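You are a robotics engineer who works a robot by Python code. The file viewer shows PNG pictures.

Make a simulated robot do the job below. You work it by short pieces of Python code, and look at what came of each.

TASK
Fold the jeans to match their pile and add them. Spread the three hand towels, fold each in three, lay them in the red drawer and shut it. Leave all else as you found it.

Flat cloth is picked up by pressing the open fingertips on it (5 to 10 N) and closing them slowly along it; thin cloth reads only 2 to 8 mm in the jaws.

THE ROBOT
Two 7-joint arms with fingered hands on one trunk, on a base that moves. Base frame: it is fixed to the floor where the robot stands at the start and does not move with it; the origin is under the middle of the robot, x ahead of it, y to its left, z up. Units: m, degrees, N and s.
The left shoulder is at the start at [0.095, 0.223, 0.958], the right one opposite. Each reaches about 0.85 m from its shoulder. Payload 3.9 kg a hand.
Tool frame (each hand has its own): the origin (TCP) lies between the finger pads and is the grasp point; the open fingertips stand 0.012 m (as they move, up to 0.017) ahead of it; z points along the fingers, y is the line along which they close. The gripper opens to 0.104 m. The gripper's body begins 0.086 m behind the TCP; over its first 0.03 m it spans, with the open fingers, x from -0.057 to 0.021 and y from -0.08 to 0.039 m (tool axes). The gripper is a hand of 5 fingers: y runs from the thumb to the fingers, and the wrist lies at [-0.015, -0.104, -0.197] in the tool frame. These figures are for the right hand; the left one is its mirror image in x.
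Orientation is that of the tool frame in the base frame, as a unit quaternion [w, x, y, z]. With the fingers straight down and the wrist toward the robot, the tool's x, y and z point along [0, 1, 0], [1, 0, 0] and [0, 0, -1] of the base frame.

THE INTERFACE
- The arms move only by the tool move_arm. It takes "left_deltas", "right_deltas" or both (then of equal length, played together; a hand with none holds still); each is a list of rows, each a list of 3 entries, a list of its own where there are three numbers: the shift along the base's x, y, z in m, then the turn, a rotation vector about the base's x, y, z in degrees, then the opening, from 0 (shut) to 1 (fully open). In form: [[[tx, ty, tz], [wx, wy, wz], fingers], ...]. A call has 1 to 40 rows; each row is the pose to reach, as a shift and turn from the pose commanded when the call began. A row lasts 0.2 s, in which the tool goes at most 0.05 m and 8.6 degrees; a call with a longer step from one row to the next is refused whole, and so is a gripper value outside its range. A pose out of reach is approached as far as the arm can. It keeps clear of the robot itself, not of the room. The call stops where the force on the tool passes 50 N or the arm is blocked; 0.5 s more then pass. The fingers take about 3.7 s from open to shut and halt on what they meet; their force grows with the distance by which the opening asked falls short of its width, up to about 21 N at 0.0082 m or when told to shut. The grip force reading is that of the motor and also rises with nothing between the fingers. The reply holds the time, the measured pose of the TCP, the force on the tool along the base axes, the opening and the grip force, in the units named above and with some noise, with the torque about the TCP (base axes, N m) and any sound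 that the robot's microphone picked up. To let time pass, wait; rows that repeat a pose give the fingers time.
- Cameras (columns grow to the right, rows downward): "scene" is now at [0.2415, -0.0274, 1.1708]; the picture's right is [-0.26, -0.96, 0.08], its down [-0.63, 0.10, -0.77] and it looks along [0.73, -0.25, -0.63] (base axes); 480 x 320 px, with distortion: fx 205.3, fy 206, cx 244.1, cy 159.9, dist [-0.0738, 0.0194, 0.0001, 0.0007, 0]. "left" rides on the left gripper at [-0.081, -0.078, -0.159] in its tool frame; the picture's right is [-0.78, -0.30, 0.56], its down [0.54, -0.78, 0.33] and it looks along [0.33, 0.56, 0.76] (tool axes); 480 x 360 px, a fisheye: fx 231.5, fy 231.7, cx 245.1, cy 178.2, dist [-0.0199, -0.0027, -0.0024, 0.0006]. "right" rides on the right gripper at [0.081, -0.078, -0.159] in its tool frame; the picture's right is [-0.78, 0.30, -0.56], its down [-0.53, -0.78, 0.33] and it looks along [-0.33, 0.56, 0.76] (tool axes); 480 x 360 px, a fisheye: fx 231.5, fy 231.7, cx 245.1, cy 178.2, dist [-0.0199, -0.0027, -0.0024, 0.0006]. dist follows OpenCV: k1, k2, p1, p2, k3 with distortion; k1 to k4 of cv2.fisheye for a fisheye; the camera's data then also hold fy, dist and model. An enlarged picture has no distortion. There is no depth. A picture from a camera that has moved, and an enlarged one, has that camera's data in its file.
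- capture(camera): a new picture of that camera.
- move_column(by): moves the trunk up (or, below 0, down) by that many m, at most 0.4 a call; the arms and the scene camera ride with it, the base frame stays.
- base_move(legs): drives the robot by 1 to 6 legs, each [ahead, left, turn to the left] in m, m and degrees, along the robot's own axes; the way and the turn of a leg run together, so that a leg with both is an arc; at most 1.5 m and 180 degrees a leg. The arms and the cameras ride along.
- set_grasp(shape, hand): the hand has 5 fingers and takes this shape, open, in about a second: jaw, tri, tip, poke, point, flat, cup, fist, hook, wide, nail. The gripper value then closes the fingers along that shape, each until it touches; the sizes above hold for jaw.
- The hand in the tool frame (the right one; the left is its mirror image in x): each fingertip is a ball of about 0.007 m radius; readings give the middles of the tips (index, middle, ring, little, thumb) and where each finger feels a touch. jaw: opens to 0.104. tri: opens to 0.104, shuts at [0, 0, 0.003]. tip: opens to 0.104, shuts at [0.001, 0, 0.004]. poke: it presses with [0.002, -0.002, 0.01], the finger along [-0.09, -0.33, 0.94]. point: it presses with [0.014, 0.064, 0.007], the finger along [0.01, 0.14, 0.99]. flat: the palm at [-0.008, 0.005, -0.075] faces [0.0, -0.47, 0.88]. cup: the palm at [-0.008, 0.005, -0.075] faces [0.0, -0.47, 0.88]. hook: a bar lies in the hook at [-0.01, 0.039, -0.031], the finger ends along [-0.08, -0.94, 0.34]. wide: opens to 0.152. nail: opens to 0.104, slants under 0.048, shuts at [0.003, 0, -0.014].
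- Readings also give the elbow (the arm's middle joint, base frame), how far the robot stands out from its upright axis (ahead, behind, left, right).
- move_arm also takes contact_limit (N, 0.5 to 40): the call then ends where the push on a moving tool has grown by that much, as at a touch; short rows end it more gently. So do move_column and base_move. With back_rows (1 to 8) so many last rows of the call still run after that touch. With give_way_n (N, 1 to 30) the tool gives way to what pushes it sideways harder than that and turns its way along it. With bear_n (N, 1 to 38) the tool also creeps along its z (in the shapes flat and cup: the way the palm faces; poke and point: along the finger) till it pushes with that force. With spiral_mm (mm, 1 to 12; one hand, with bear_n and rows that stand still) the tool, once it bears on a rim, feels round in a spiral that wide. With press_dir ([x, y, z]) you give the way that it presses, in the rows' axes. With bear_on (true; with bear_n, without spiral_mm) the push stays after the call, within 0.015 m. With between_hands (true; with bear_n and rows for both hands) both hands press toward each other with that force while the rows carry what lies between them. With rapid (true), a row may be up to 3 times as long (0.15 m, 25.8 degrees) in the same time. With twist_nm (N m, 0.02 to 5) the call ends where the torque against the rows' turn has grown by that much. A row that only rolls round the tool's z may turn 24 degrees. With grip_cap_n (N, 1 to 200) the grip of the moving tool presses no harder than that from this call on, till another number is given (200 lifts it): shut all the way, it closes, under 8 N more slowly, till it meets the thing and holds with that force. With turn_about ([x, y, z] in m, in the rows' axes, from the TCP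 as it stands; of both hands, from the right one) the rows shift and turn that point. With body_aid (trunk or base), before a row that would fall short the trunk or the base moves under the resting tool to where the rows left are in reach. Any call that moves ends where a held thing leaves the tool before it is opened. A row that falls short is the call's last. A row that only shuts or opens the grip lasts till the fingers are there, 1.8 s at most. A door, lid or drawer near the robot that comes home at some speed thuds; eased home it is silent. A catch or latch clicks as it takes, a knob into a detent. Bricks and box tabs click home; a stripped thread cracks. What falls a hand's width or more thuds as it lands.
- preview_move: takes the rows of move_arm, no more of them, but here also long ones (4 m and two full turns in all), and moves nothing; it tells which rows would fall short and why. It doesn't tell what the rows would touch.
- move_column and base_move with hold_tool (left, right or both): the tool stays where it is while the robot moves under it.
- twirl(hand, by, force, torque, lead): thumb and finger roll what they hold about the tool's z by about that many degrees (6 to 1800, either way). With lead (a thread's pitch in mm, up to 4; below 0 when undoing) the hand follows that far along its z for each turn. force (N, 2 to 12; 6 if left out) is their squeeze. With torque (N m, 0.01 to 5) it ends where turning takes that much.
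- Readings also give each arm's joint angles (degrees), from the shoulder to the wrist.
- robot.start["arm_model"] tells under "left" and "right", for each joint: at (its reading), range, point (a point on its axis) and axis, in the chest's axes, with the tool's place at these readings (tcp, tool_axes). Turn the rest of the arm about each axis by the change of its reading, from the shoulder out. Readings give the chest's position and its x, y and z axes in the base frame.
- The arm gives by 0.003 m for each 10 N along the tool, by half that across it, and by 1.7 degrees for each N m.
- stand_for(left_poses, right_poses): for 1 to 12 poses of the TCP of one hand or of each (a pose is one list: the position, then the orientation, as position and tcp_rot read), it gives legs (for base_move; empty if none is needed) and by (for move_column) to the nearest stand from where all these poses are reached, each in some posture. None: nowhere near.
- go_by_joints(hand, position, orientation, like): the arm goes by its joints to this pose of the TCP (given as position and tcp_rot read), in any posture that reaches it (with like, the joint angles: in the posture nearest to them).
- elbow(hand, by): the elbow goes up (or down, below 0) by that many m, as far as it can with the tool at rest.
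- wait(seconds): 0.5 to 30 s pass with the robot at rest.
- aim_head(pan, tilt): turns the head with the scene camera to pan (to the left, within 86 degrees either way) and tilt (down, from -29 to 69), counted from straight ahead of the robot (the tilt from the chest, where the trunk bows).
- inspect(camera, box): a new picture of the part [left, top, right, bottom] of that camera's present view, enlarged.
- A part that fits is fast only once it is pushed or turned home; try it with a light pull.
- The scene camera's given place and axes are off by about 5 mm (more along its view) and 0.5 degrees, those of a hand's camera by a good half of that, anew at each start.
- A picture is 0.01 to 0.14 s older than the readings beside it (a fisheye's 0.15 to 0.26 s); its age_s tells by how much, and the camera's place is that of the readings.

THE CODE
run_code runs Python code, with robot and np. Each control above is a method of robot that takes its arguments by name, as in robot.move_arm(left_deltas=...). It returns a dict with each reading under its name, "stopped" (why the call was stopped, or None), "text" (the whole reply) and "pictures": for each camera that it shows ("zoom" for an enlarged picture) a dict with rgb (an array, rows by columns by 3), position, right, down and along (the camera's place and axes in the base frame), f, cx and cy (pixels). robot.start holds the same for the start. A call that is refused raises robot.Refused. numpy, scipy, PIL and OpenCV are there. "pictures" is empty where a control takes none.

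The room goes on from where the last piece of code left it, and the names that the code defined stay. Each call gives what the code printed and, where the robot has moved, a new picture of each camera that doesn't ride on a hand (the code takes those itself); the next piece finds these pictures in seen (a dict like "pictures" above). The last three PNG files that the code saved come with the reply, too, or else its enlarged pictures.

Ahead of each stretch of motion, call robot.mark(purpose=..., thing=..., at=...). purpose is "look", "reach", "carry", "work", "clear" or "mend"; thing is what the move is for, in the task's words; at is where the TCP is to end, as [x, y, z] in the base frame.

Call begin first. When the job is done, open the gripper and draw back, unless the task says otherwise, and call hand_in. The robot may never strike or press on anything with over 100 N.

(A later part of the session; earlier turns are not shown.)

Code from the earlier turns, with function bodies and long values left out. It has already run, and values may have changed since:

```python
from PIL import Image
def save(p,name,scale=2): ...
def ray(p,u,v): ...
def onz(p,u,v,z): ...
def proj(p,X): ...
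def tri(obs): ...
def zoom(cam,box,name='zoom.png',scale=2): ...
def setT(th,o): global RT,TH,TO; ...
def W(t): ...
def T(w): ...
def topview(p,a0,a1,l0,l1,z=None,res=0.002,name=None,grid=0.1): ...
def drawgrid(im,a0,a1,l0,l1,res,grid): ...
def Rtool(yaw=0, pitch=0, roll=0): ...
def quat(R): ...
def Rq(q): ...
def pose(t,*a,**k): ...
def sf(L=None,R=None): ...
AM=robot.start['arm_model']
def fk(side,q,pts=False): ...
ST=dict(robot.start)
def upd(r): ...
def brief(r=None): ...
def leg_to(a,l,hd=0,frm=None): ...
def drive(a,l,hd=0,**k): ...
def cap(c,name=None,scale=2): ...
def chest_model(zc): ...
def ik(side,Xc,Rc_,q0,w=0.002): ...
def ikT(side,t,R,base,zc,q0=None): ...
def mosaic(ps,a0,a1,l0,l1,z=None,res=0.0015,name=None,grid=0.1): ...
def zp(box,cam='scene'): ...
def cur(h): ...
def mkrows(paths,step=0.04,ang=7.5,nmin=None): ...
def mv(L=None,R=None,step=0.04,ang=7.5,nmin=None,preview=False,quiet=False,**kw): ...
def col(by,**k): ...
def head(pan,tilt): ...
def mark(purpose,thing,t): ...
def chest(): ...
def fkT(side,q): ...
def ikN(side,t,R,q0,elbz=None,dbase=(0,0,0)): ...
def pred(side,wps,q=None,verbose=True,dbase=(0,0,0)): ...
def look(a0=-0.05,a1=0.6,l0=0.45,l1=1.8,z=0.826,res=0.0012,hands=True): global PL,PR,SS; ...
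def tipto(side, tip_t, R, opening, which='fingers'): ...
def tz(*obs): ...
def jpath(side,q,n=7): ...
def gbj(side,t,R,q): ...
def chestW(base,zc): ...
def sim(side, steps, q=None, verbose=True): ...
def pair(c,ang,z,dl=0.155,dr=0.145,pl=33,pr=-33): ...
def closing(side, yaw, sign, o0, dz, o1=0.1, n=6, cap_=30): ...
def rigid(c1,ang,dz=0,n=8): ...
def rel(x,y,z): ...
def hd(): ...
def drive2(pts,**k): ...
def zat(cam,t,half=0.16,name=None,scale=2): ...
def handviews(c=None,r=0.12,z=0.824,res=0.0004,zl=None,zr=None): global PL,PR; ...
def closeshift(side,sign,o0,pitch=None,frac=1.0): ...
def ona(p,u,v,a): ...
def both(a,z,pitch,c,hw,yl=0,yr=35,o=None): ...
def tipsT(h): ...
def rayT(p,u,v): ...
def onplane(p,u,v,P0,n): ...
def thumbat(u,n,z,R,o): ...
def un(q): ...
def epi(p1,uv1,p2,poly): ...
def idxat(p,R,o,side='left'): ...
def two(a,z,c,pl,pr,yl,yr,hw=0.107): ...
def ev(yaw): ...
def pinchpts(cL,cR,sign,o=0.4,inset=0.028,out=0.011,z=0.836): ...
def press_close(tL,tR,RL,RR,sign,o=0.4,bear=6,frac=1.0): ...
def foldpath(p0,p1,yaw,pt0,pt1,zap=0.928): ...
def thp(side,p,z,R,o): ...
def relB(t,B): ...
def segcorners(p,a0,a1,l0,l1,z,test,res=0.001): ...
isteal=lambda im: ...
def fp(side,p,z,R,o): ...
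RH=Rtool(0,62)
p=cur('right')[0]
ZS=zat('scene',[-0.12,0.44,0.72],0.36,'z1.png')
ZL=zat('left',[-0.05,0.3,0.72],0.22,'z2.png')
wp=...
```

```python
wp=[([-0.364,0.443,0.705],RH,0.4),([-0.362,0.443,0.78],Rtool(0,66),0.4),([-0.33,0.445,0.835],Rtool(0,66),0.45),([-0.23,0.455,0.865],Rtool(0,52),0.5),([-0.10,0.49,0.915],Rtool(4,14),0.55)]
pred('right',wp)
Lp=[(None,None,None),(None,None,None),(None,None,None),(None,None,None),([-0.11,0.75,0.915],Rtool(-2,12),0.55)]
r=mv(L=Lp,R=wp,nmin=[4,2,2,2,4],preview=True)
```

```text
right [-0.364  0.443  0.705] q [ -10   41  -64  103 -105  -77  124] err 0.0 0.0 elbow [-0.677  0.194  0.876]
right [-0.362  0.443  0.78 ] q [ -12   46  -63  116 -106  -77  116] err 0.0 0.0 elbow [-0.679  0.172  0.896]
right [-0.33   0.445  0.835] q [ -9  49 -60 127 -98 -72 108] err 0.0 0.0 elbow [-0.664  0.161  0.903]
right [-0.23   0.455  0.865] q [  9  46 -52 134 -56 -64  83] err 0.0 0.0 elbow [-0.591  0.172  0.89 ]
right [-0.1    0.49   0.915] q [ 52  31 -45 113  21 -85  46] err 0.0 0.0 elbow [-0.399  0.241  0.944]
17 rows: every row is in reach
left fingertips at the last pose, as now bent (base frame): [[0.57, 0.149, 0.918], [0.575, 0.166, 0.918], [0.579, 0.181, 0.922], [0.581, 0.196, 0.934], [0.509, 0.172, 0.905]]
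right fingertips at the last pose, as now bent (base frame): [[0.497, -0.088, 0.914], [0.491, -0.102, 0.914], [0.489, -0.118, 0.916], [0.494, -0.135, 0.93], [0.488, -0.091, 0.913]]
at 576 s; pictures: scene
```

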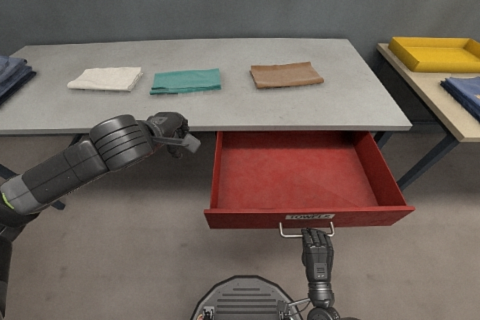

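```python
B=(-0.49,0.365,6.5); h0=hd()
tL,tR,yw=pinchpts((0.216,0.570),(0.262,0.276),+1,o=0.55,inset=0.036,z=0.885); print(tL,tR,yw)
fL=(rel(*relB(tL,B)),Rtool(yw-B[2]+h0-2,12),0.55); fR=(rel(*relB(tR,B)),Rtool(yw-B[2]+h0+2,12),0.55)
wp=[([-0.343,0.443,0.698],RH,0.36),([-0.365,0.443,0.706],RH,0.4),([-0.362,0.443,0.78],Rtool(0,66),0.4),([-0.33,0.445,0.835],Rtool(0,66),0.45),([-0.23,0.455,0.868],Rtool(0,52),0.5),([-0.08,0.48,0.905],Rtool(4,22),0.55),fR]
Lp=[(None,None,None)]*5+[([-0.07,0.77,0.915],Rtool(-1,13),0.55),fL]
pred('right',wp[-2:])
r=mv(L=Lp,R=wp,nmin=[6,2,2,2,2,4,4],preview=True); assert 'every row is in reach' in r['text']
mark('clear','red drawer handle',[-0.365,0.443,0.706])
mv(R=wp[:2],nmin=[6,2],quiet=True)
mark('reach','brown towel, folded',(tL+tR)/2-[0,0,0.045])
mv(L=Lp[2:],R=wp[2:],nmin=[2,2,2,4,4])
SS=cap('scene','scene.png')
```

```text
[0.2464 0.5383 0.885 ] [0.2812 0.3154 0.885 ] 8.892548708248134
right [-0.08   0.48   0.905] q [ 51  36 -50 112  14 -74  52] err 0.0 0.0 elbow [-0.413  0.219  0.948]
right [0.107 0.483 0.885] q [ 73  12 -50  47  32 -53  25] err 0.0 0.0 elbow [-0.315  0.346  1.023]
25 rows: every row is in reach
left fingertips at the last pose, as now bent (base frame): [[0.764, 0.065, 0.888], [0.767, 0.082, 0.888], [0.771, 0.098, 0.892], [0.772, 0.113, 0.904], [0.702, 0.085, 0.875]]
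right fingertips at the last pose, as now bent (base frame): [[0.697, -0.14, 0.884], [0.692, -0.153, 0.884], [0.69, -0.169, 0.886], [0.695, -0.186, 0.9], [0.688, -0.143, 0.883]]
t=583.4 stop=None
 left T=[0.099 0.709 0.884] z=[ 0.2   0.   -0.98] y=[0.98 0.   0.2 ] F=[0.4 0.2 0.2] w=0.0568 g=0.0 elbowT=[-0.31  0.87  1.03] q=[75, 8, -59, 49, 27, -57, 40]
 right T=[0.108 0.483 0.884] z=[ 0.2   0.02 -0.98] y=[0.98 0.08 0.2 ] F=[-0.1 -0.7  0.4] w=0.0560 g=0.1 elbowT=[-0.32  0.35  1.01] q=[71, 11, -45, 48, 28, -54, 23]
 base T=[-0.654  0.618] hd=0.1 chest=[-0.656  0.618  1.131] trunk=[-0.246, 0.145]
 left joints allow a turn about the tool's z of: [50.0, -40.0] | right joints allow a turn about the tool's z of: [50.0, -40.0]
at 583 s; pictures: scene, scene.png
```

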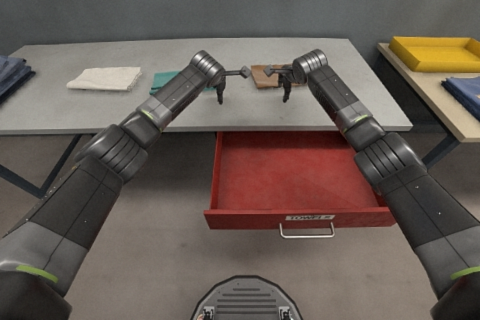

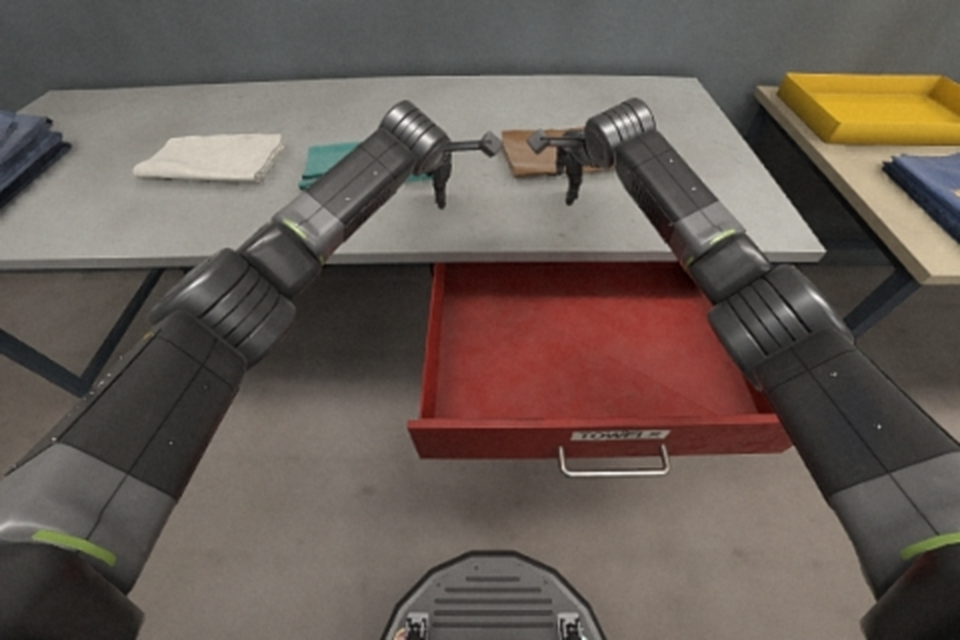

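```python
drive(*B)
SS=cap('scene','scene.png')
handviews(zl=0.83,zr=0.83)
```

```text
t=586.1 stop=None
 left T=[0.25  0.541 0.884] z=[ 0.21  0.03 -0.98] y=[0.97 0.11 0.21] F=[ 0.1 -0.1  0.2] w=0.0568 g=0.0 elbowT=[-0.17  0.66  1.03] q=[75, 8, -59, 49, 27, -57, 40]
 right T=[0.284 0.319 0.884] z=[ 0.2   0.04 -0.98] y=[0.96 0.18 0.21] F=[ 0.3 -0.5  0.2] w=0.0560 g=0.1 elbowT=[-0.12  0.14  1.01] q=[71, 10, -45, 48, 28, -54, 23]
 base T=[-0.485  0.37 ] hd=6.3 chest=[-0.491  0.37   1.131] trunk=[-0.246, 0.145]
at 586 s; pictures: scene, scene.png, hands.png, t1.png
```

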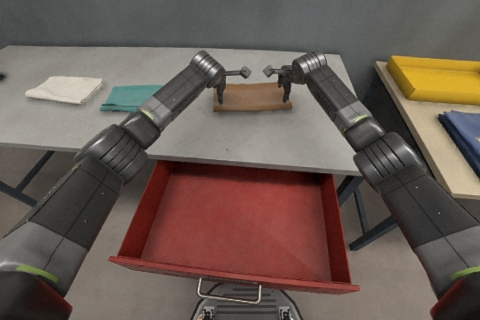

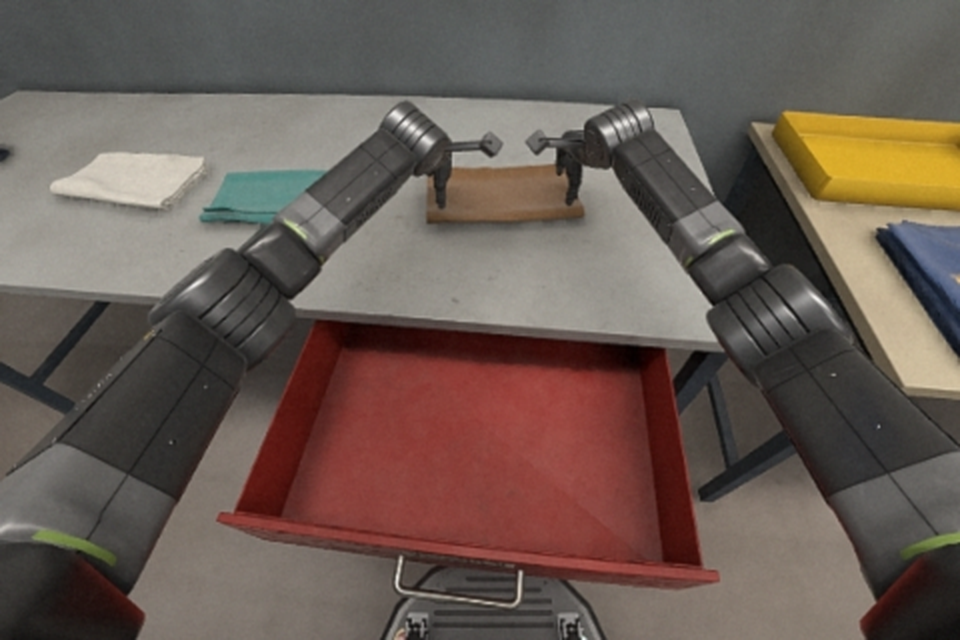

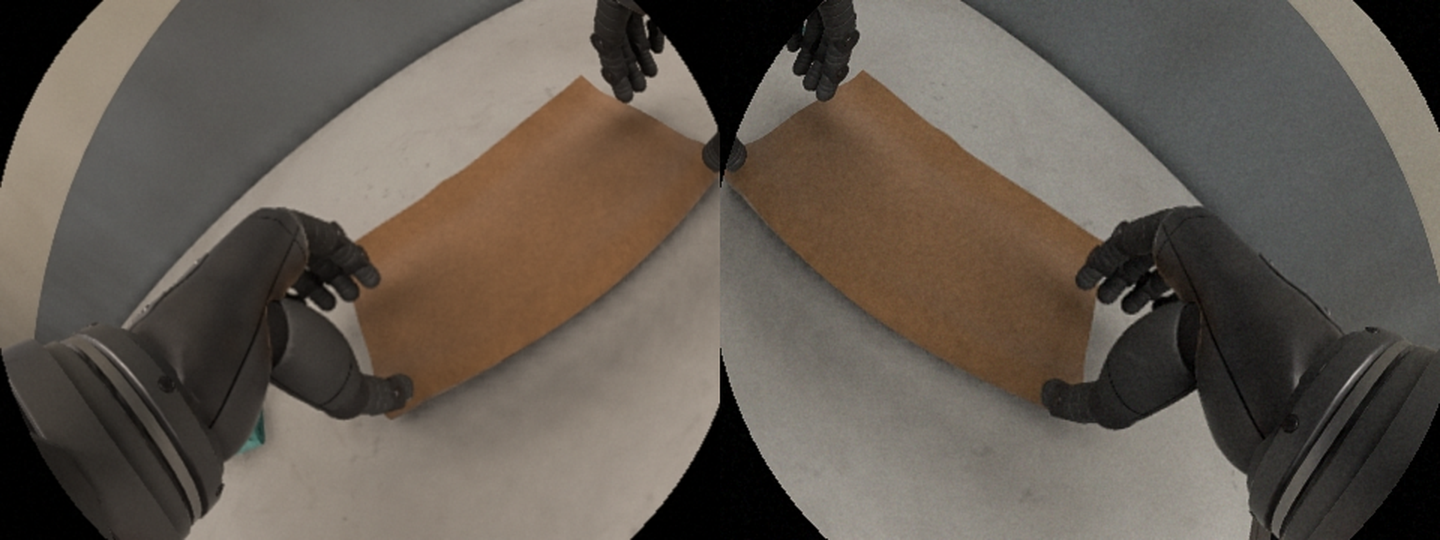

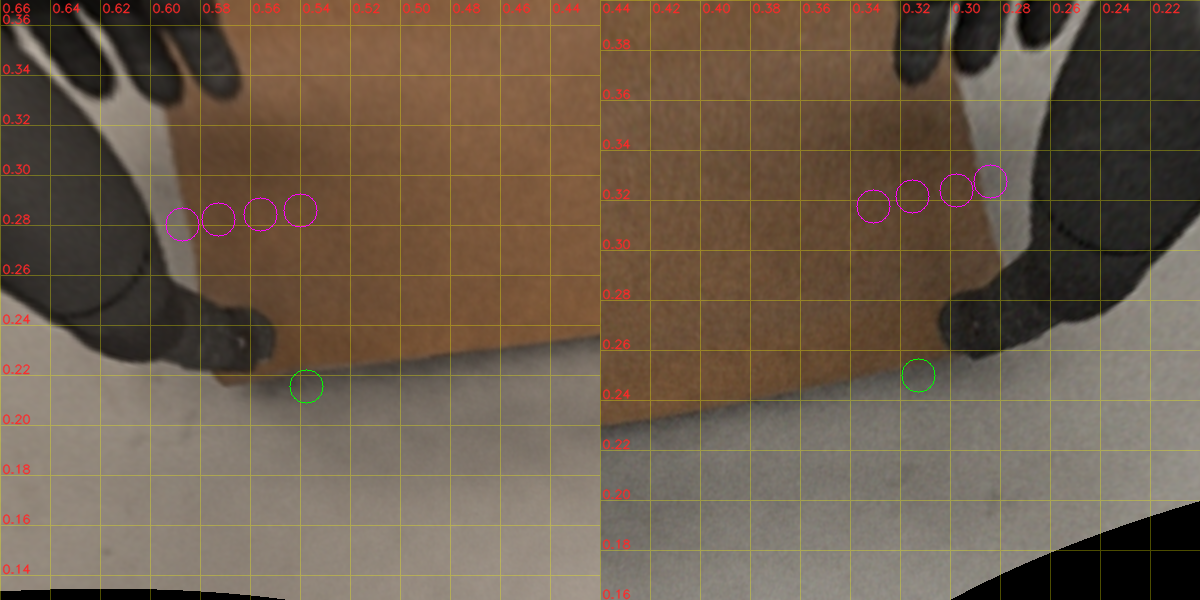

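```python
def grab_bundle(thL,thR,yL,yR,dz,o=0.55):
    pt=np.degrees(np.arcsin(dz/(2*(0.0075+0.052*o))))
    L=[thp('left',thL,0.8205,Rtool(yL,pt),o)]; R=[thp('right',thR,0.8205,Rtool(yR,pt),o)]
    mv(L=L,R=R,step=0.015,quiet=True)
    mv(L=[(None,None,o)],R=[(None,None,o)],nmin=[2],bear_n=3.5,press_dir=[0,0,-1],quiet=True)
    print('contact',np.round(tipsT('left'),3)[[0,4]],np.round(tipsT('right'),3)[[0,4]],np.round(ST['left_force'],1),np.round(ST['right_force'],1))
e,n=ev(9)
grab_bundle([0.208,0.536],[0.243,0.312],7,11,0.014)
ZL=zat('left',cur('left')[0],0.06,'z2.png'); ZR=zat('right',cur('right')[0],0.06,'z3.png')
```

```text
contact [[0.278 0.54  0.841]
 [0.208 0.536 0.83 ]] [[0.31  0.331 0.842]
 [0.242 0.313 0.829]] [0.4 0.3 2.2] [ 0.  -0.9  2.9]
at 588 s; pictures: scene, z2.png, z3.png
```

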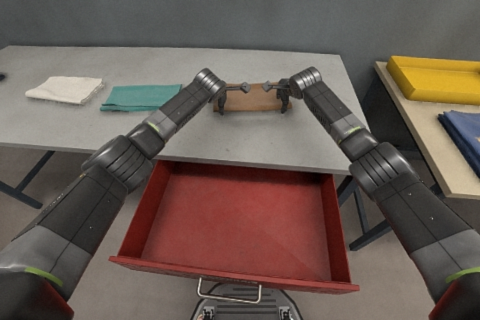

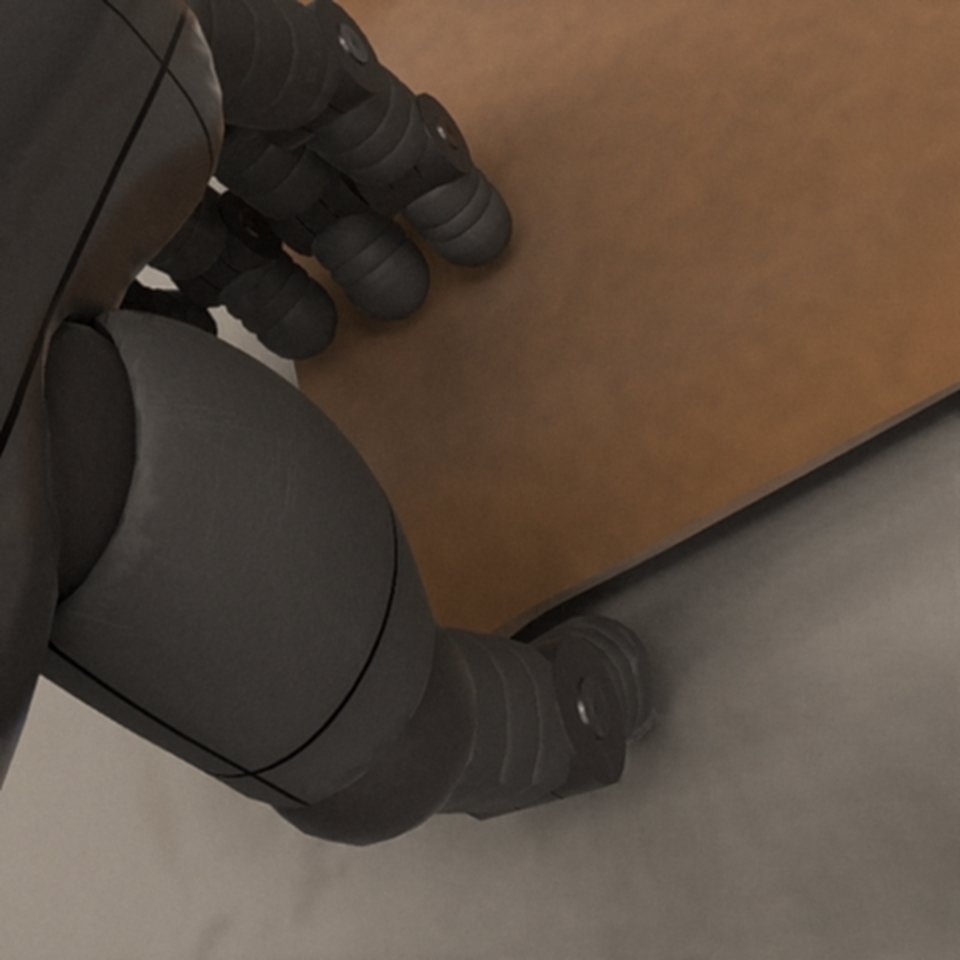

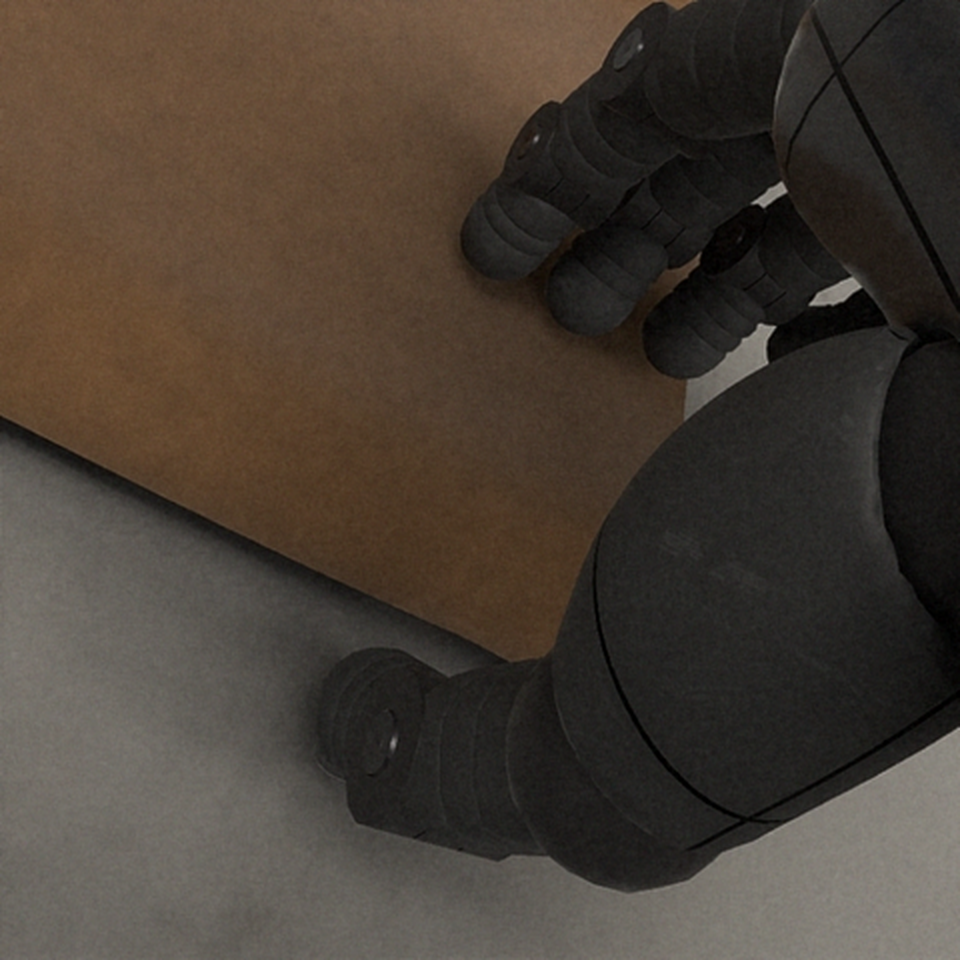

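```python
L=closing('left',7,+1,0.55,0.0135,o1=0.1,n=6)+[(None,None,0.0)]; R=closing('right',11,+1,0.55,0.0135,o1=0.1,n=6)+[(None,None,0.0)]
pred('left',L[-2:-1]); pred('right',R[-2:-1])
mv(L=L,R=R,nmin=[2]*6+[2],bear_n=4,press_dir=[0,0,-1])
ZL=zat('left',cur('left')[0],0.07,'z2.png'); ZR=zat('right',cur('right')[0],0.07,'z3.png')
PL=cap('left'); PR=cap('right'); Image.fromarray(np.hstack([PL['rgb'],PR['rgb']])).resize((1440,540),Image.LANCZOS).save('hands.png')
```

```text
left [0.261 0.543 0.838] q [ 68   9 -60  49  11 -45  53] err 0.0 0.0 elbow [-0.187  0.661  0.992]
right [0.295 0.322 0.839] q [ 64  11 -45  48  17 -39  30] err 0.0 0.0 elbow [-0.14   0.138  0.976]
t=592.1 stop=None
 left T=[0.261 0.542 0.836] z=[ 0.37  0.04 -0.93] y=[0.92 0.11 0.38] F=[-0.2 -0.2  4.9] w=0.0122 g=21.4 elbowT=[-0.19  0.66  0.99] q=[67, 9, -60, 49, 11, -44, 52]
 right T=[0.295 0.322 0.836] z=[ 0.37  0.08 -0.93] y=[0.91 0.18 0.38] F=[ 0.2 -0.8  4.5] w=0.0116 g=21.5 elbowT=[-0.14  0.14  0.98] q=[63, 10, -45, 48, 17, -38, 30]
 base T=[-0.485  0.37 ] hd=6.3 chest=[-0.493  0.369  1.131] trunk=[-0.246, 0.145]
 left joints allow a turn about the tool's z of: [30.0, -40.0] | right joints allow a turn about the tool's z of: [50.0, -20.0]
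at 592 s; pictures: scene, z2.png, z3.png, hands.png
```

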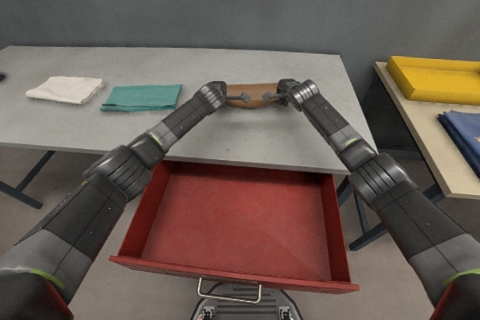

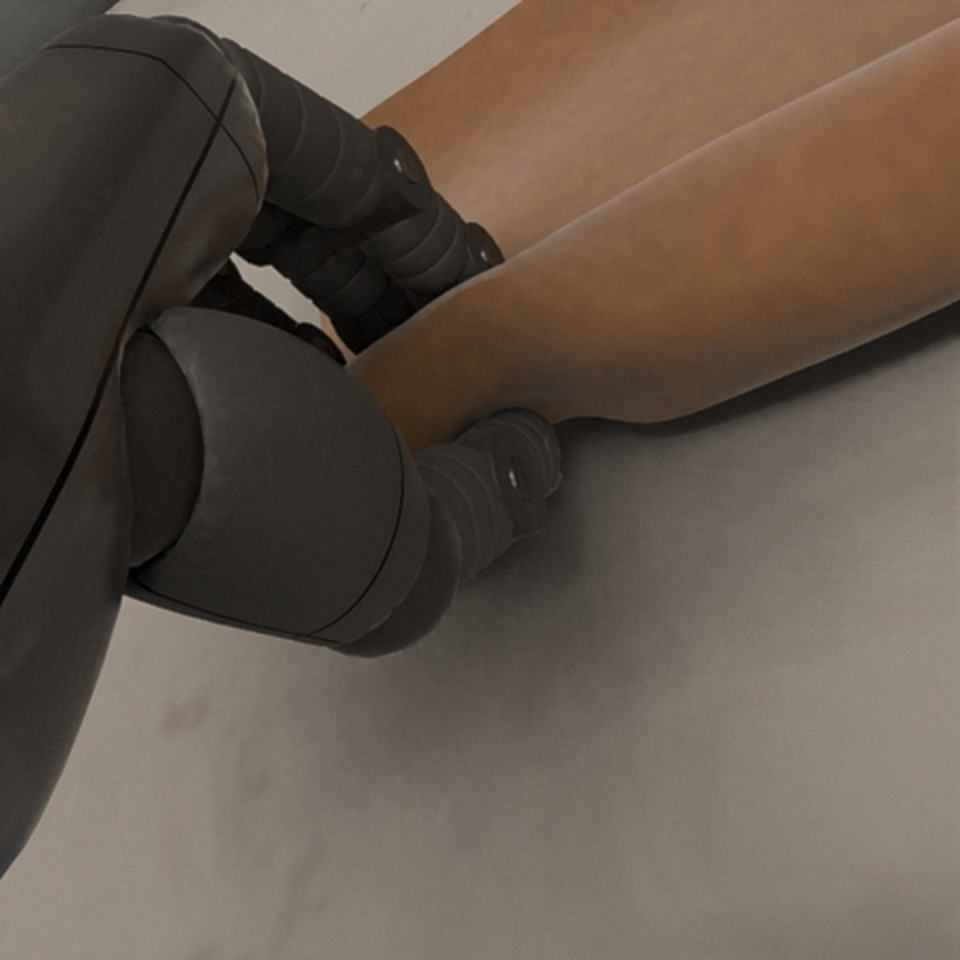

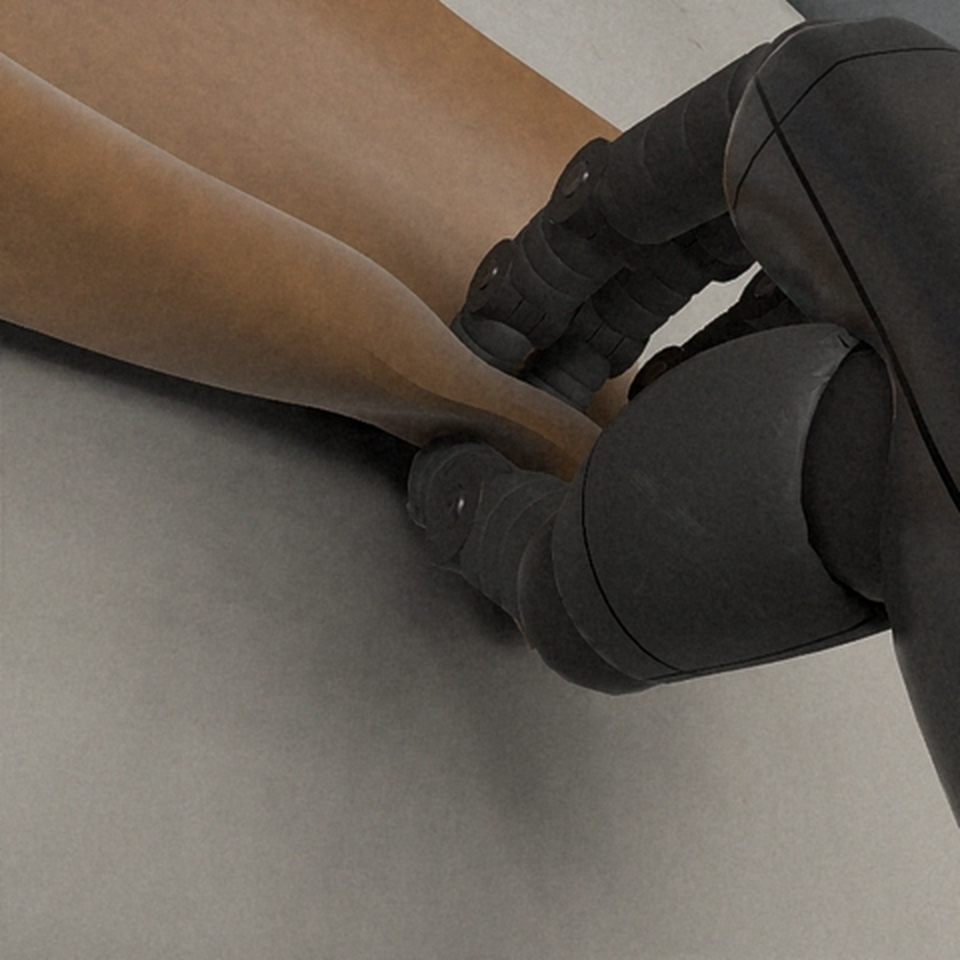

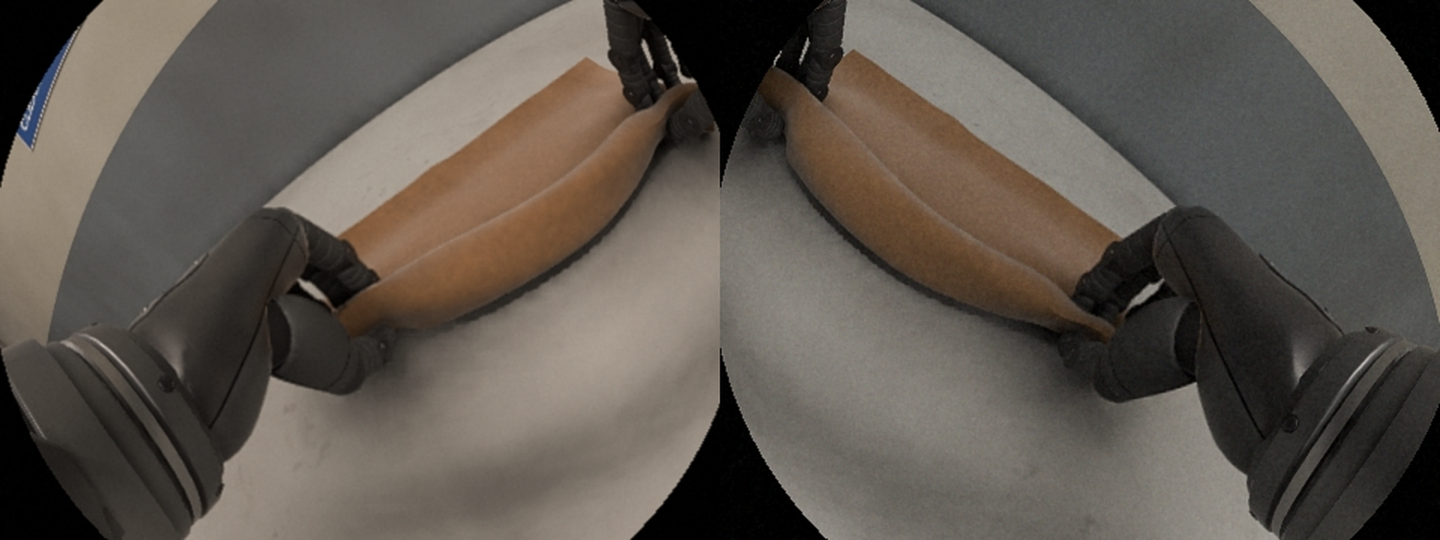

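```python
pL=cur('left')[0]; pR=cur('right')[0]; sp=np.linalg.norm(pL-pR); print(sp)
c0=(pL+pR)/2
def pair(a,l,z,yaw,pitch,sp,dy=2.5):
    e_,n_2=ev(yaw); c=np.array([a,l,z]); return (c+n_2*sp/2,Rtool(yaw-dy,pitch),None),(c-n_2*sp/2,Rtool(yaw+dy,pitch),None)
S=[pair(c0[0]-0.004,c0[1],0.875,9,26,sp),pair(c0[0]-0.025,c0[1]-0.003,0.94,8,26,sp),pair(0.17,0.425,1.0,6.3,24,sp)]
L=[s[0] for s in S]; R=[s[1] for s in S]
pred('left',L); pred('right',R)
mark('carry','brown towel, folded',[-0.18,0.425,0.69])
mv(L=L,R=R,step=0.02)
SS=cap('scene','scene.png'); ZS=zat('scene',[0.19,0.425,0.94],0.18,'z1.png')
PL=cap('left'); PR=cap('right'); Image.fromarray(np.hstack([PL['rgb'],PR['rgb']])).resize((1440,540),Image.LANCZOS).save('hands.png')
```

```text
0.2229464061159094
left [0.257 0.542 0.875] q [ 68  12 -60  57   9 -48  55] err 0.0 0.0 elbow [-0.192  0.678  0.994]
left [0.238 0.54  0.94 ] q [ 71  16 -58  69  14 -57  51] err 0.0 0.0 elbow [-0.191  0.701  1.012]
left [0.158 0.536 1.   ] q [ 72  24 -56  92  21 -75  51] err 0.0 0.0 elbow [-0.208  0.746  1.022]
right [0.291 0.322 0.875] q [ 63  13 -44  56  15 -41  32] err 0.0 0.0 elbow [-0.143  0.121  0.974]
right [0.269 0.319 0.94 ] q [ 65  17 -43  69  16 -54  34] err 0.0 0.0 elbow [-0.141  0.101  0.984]
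right [0.182 0.314 1.   ] q [ 63  23 -41  94  17 -76  39] err 0.0 0.0 elbow [-0.15   0.069  0.982]
t=595.9 stop=None
 left T=[0.158 0.536 0.998] z=[ 0.4   0.03 -0.91] y=[0.91 0.06 0.41] F=[ 0.1 -0.3  0.1] w=0.0104 g=21.4 elbowT=[-0.21  0.75  1.02] q=[72, 24, -55, 93, 20, -75, 51]
 right T=[0.181 0.314 0.998] z=[ 0.4   0.06 -0.91] y=[0.9  0.15 0.41] F=[ 0.3 -0.7 -0.4] w=0.0061 g=21.1 elbowT=[-0.15  0.07  0.98] q=[62, 22, -41, 95, 17, -77, 38]
 base T=[-0.485  0.37 ] hd=6.3 chest=[-0.491  0.37   1.13 ] trunk=[-0.246, 0.145]
 left joints allow a turn about the tool's z of: [130.0, -120.0] | right joints allow a turn about the tool's z of: [130.0, -130.0]
at 597 s; pictures: scene, scene.png, z1.png, hands.png
```

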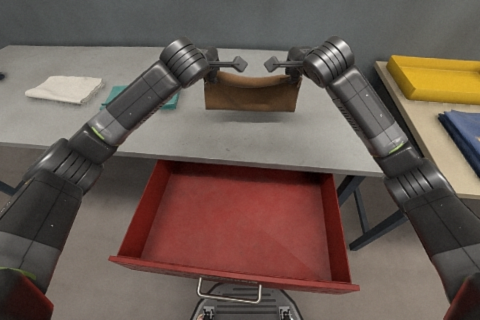

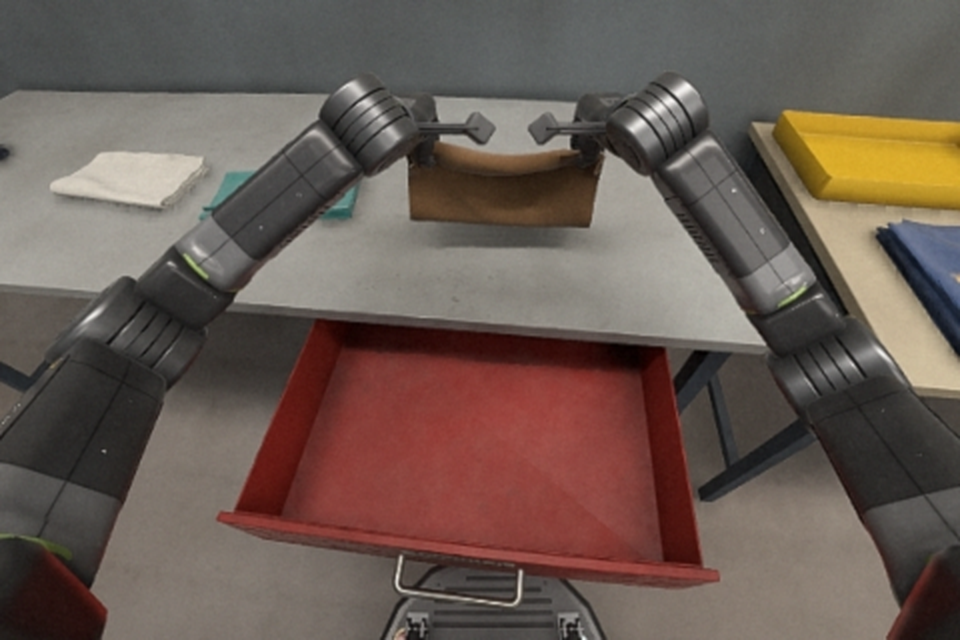

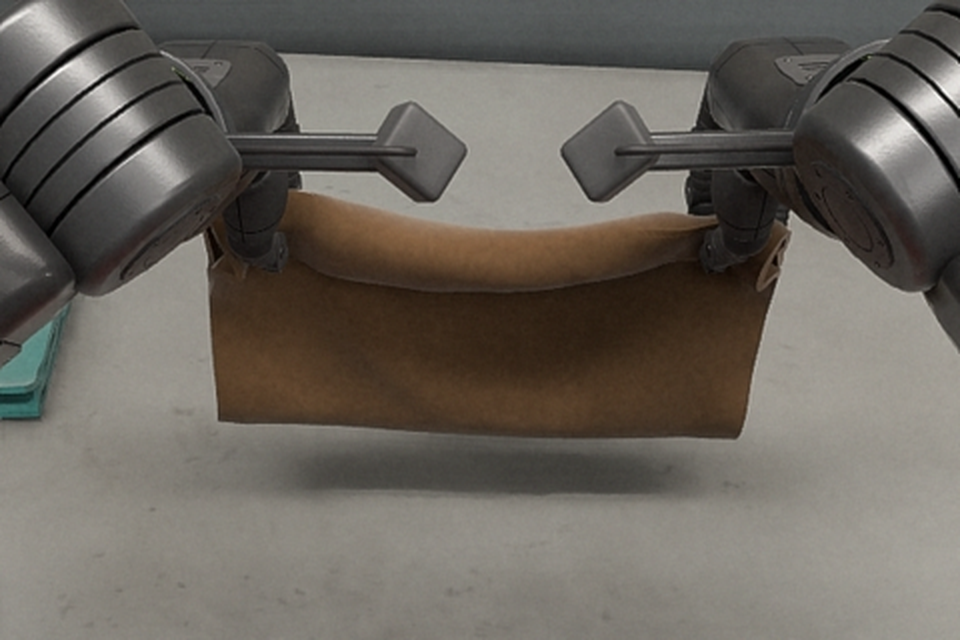

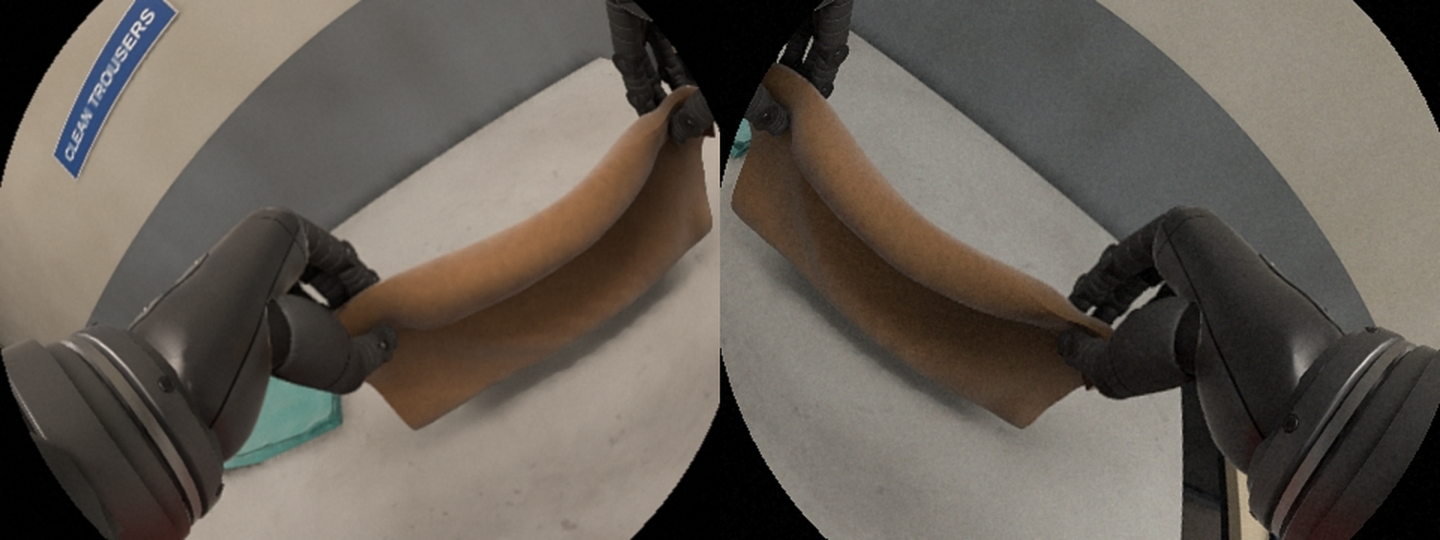

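```python
ZS=zat('scene',cur('right')[0]+[0.01,-0.02,-0.04],0.075,'z1.png'); ZS2=zat('scene',cur('left')[0]+[0.01,0.02,-0.04],0.075,'z2.png'); ZR=zat('right',cur('right')[0]+[0.0,0.0,-0.01],0.06,'z3.png')
```

```text
at 597 s; pictures: z1.png, z2.png, z3.png
```

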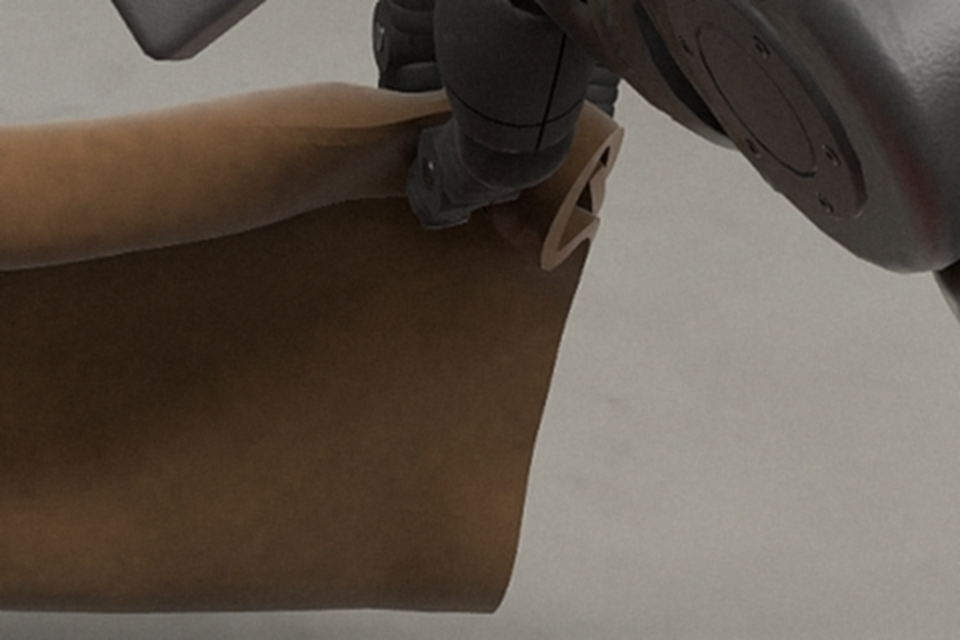

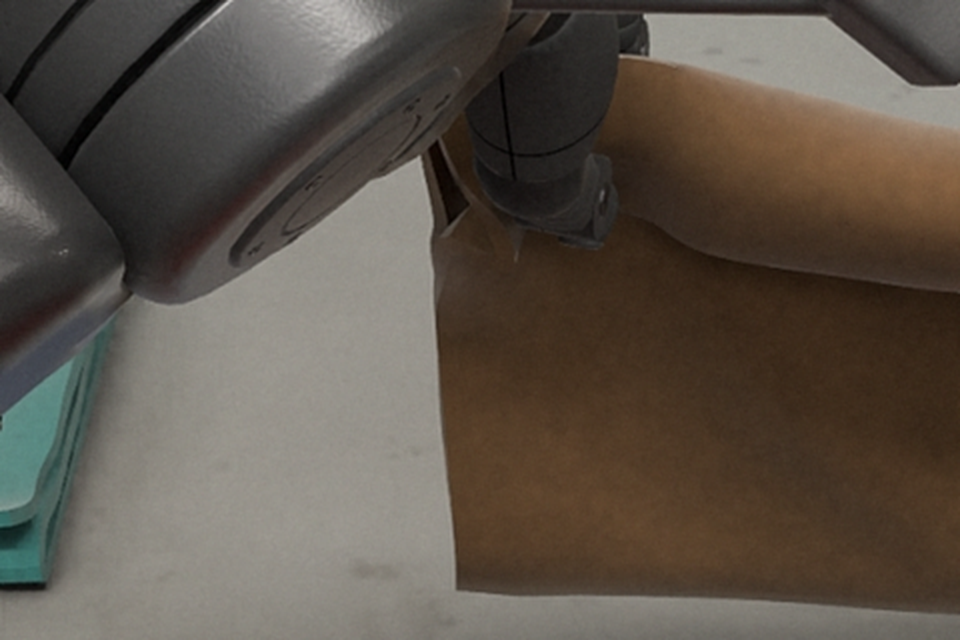

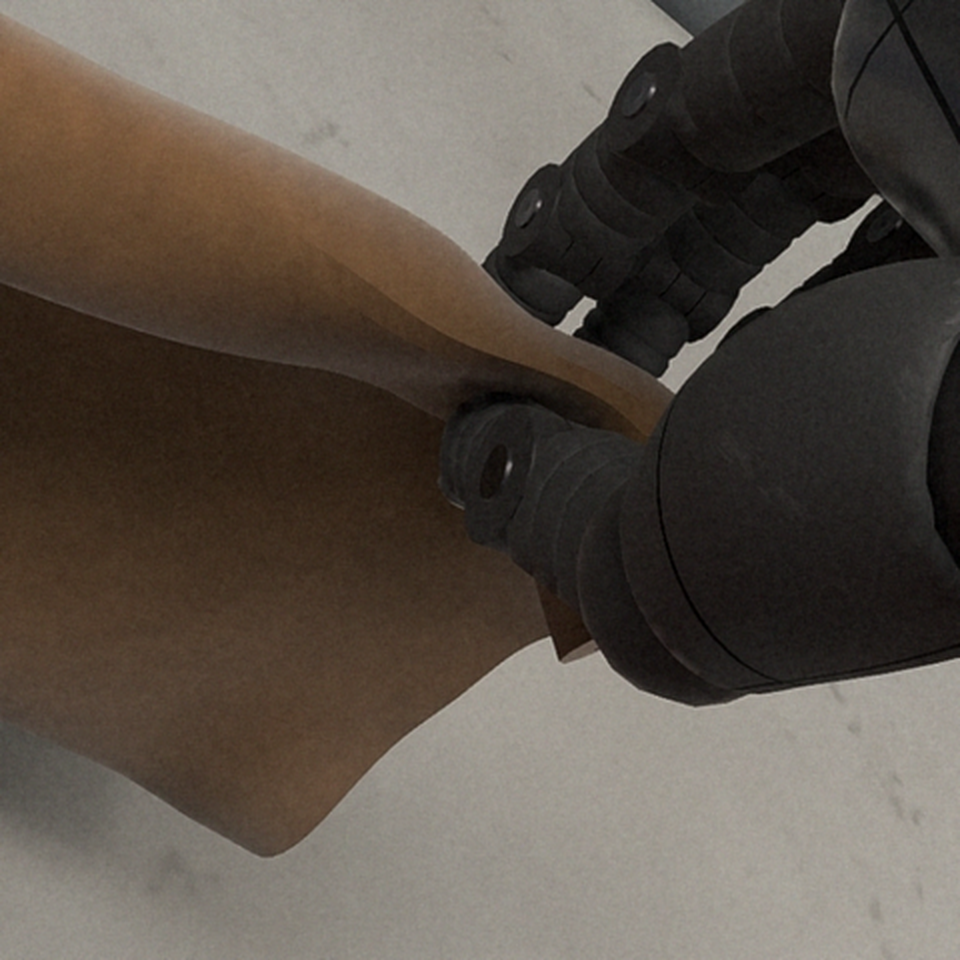

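```python
drive(-0.59,0.425,0)
S=[pair(-0.04,0.425,0.985,0,22,sp),pair(-0.048,0.425,0.80,0,16,sp),pair(-0.085,0.425,0.752,0,12,sp),pair(-0.135,0.425,0.712,0,8,sp),pair(-0.155,0.425,0.692,0,6,sp)]
L=[s[0] for s in S]; R=[s[1] for s in S]
pred('left',L); pred('right',R)
mv(L=L,R=R,step=0.02,preview=True)
SS=cap('scene','scene.png')
```

```text
t=599.3 stop=None
 left T=[0.068 0.516 0.997] z=[ 0.41 -0.02 -0.91] y=[ 0.91 -0.04  0.41] F=[ 0.2 -0.7  0. ] w=0.0103 g=21.4 elbowT=[-0.27  0.77  1.02] q=[71, 24, -56, 93, 20, -75, 51]
 right T=[0.064 0.293 0.997] z=[ 0.4   0.01 -0.91] y=[0.91 0.03 0.4 ] F=[ 0.6 -1.  -0.5] w=0.0055 g=21.0 elbowT=[-0.29  0.09  0.98] q=[62, 22, -41, 95, 16, -77, 39]
 base T=[-0.591  0.425] hd=-0.3 chest=[-0.597  0.425  1.13 ] trunk=[-0.245, 0.146]
left [-0.04   0.536  0.985] q [ 66  34 -55 118  21 -89  58] err 0.0 0.0 elbow [-0.306  0.816  1.001]
left [-0.048  0.536  0.8  ] q [ 49  34 -64 108   7 -72  65] err 0.0 0.0 elbow [-0.355  0.818  0.933]
left [-0.085  0.536  0.752] q [ 44  35 -66 109   5 -71  68] err 0.0 0.0 elbow [-0.375  0.822  0.917]
left [-0.135  0.536  0.712] q [ 38  37 -68 112   3 -72  70] err 0.0 0.0 elbow [-0.399  0.829  0.903]
left [-0.155  0.536  0.692] q [ 36  37 -69 112   2 -72  72] err 0.0 0.0 elbow [-0.408  0.83   0.898]
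right [-0.04   0.314  0.985] q [ 56  26 -42 118  15 -92  46] err 0.0 0.0 elbow [-0.318  0.072  0.95 ]
right [-0.048  0.314  0.8  ] q [ 38  28 -49 108   4 -72  52] err 0.0 0.0 elbow [-0.386  0.062  0.888]
right [-0.085  0.314  0.752] q [ 33  29 -51 109   2 -72  54] err 0.0 0.0 elbow [-0.411  0.057  0.875]
right [-0.135  0.314  0.712] q [ 26  31 -53 112  -1 -72  57] err 0.0 0.0 elbow [-0.442  0.048  0.863]
right [-0.155  0.314  0.692] q [ 24  31 -54 112  -1 -72  58] err 0.0 0.0 elbow [-0.454  0.047  0.859]
26 rows: every row is in reach
left fingertips at the last pose, as now bent (base frame): [[0.46, -0.045, 0.69], [0.465, -0.028, 0.69], [0.463, -0.011, 0.692], [0.467, 0.004, 0.706], [0.441, -0.036, 0.691]]
right fingertips at the last pose, as now bent (base frame): [[0.414, -0.248, 0.689], [0.411, -0.266, 0.689], [0.4, -0.281, 0.692], [0.398, -0.296, 0.705], [0.393, -0.25, 0.69]]
at 601 s; pictures: scene, scene.png
```

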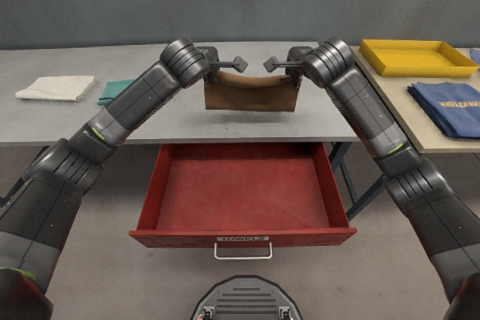

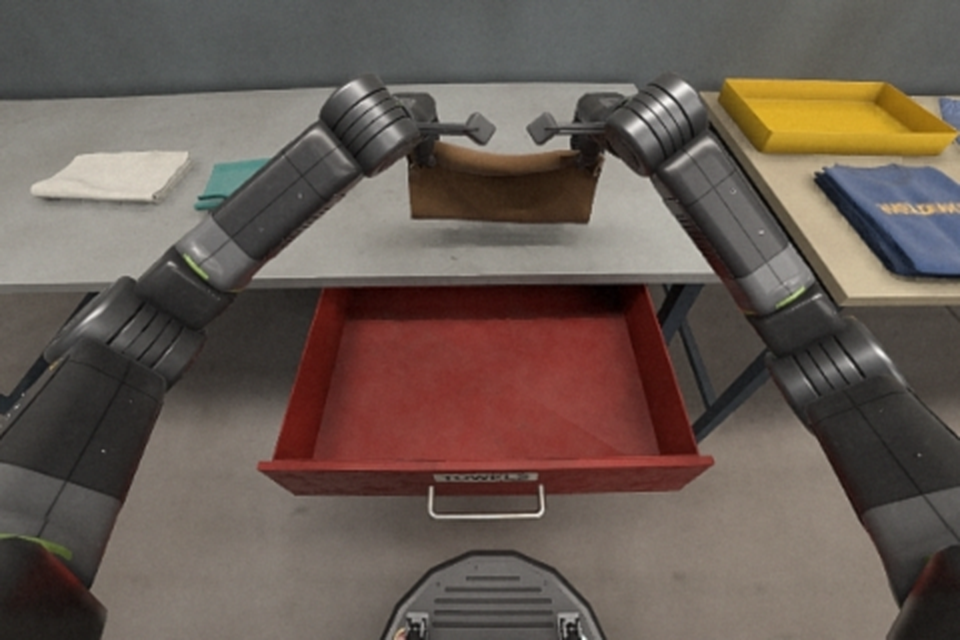

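```python
S=[pair(-0.055,0.425,0.975,0,18,sp),pair(-0.062,0.425,0.90,0,16,sp),pair(-0.048,0.425,0.80,0,16,sp),pair(-0.085,0.425,0.752,0,12,sp),pair(-0.13,0.425,0.716,0,8,sp)]
L=[s[0] for s in S]; R=[s[1] for s in S]
mv(L=L,R=R,step=0.02)
SS=cap('scene','scene.png')
PL=cap('left'); PR=cap('right'); Image.fromarray(np.hstack([PL['rgb'],PR['rgb']])).resize((1440,540),Image.LANCZOS).save('hands.png')
ZS=zat('scene',[-0.1,0.425,0.69],0.2,'z1.png')
```

```text
t=606.0 stop=None
 left T=[-0.131  0.537  0.716] z=[ 0.14 -0.01 -0.99] y=[ 0.99 -0.04  0.14] F=[ 0.2 -0.6 -0.1] w=0.0078 g=21.0 elbowT=[-0.4   0.83  0.9 ] q=[38, 36, -66, 111, 3, -72, 69]
 right T=[-0.131  0.313  0.717] z=[ 0.14  0.01 -0.99] y=[0.99 0.05 0.14] F=[ 0.2 -0.3  0. ] w=0.0049 g=21.1 elbowT=[-0.44  0.05  0.86] q=[27, 30, -52, 111, 0, -72, 56]
 base T=[-0.591  0.425] hd=-0.3 chest=[-0.599  0.426  1.13 ] trunk=[-0.245, 0.146]
 left joints allow a turn about the tool's z of: [70.0, -80.0] | right joints allow a turn about the tool's z of: [80.0, -240.0]
at 606 s; pictures: scene, scene.png, hands.png, z1.png
```

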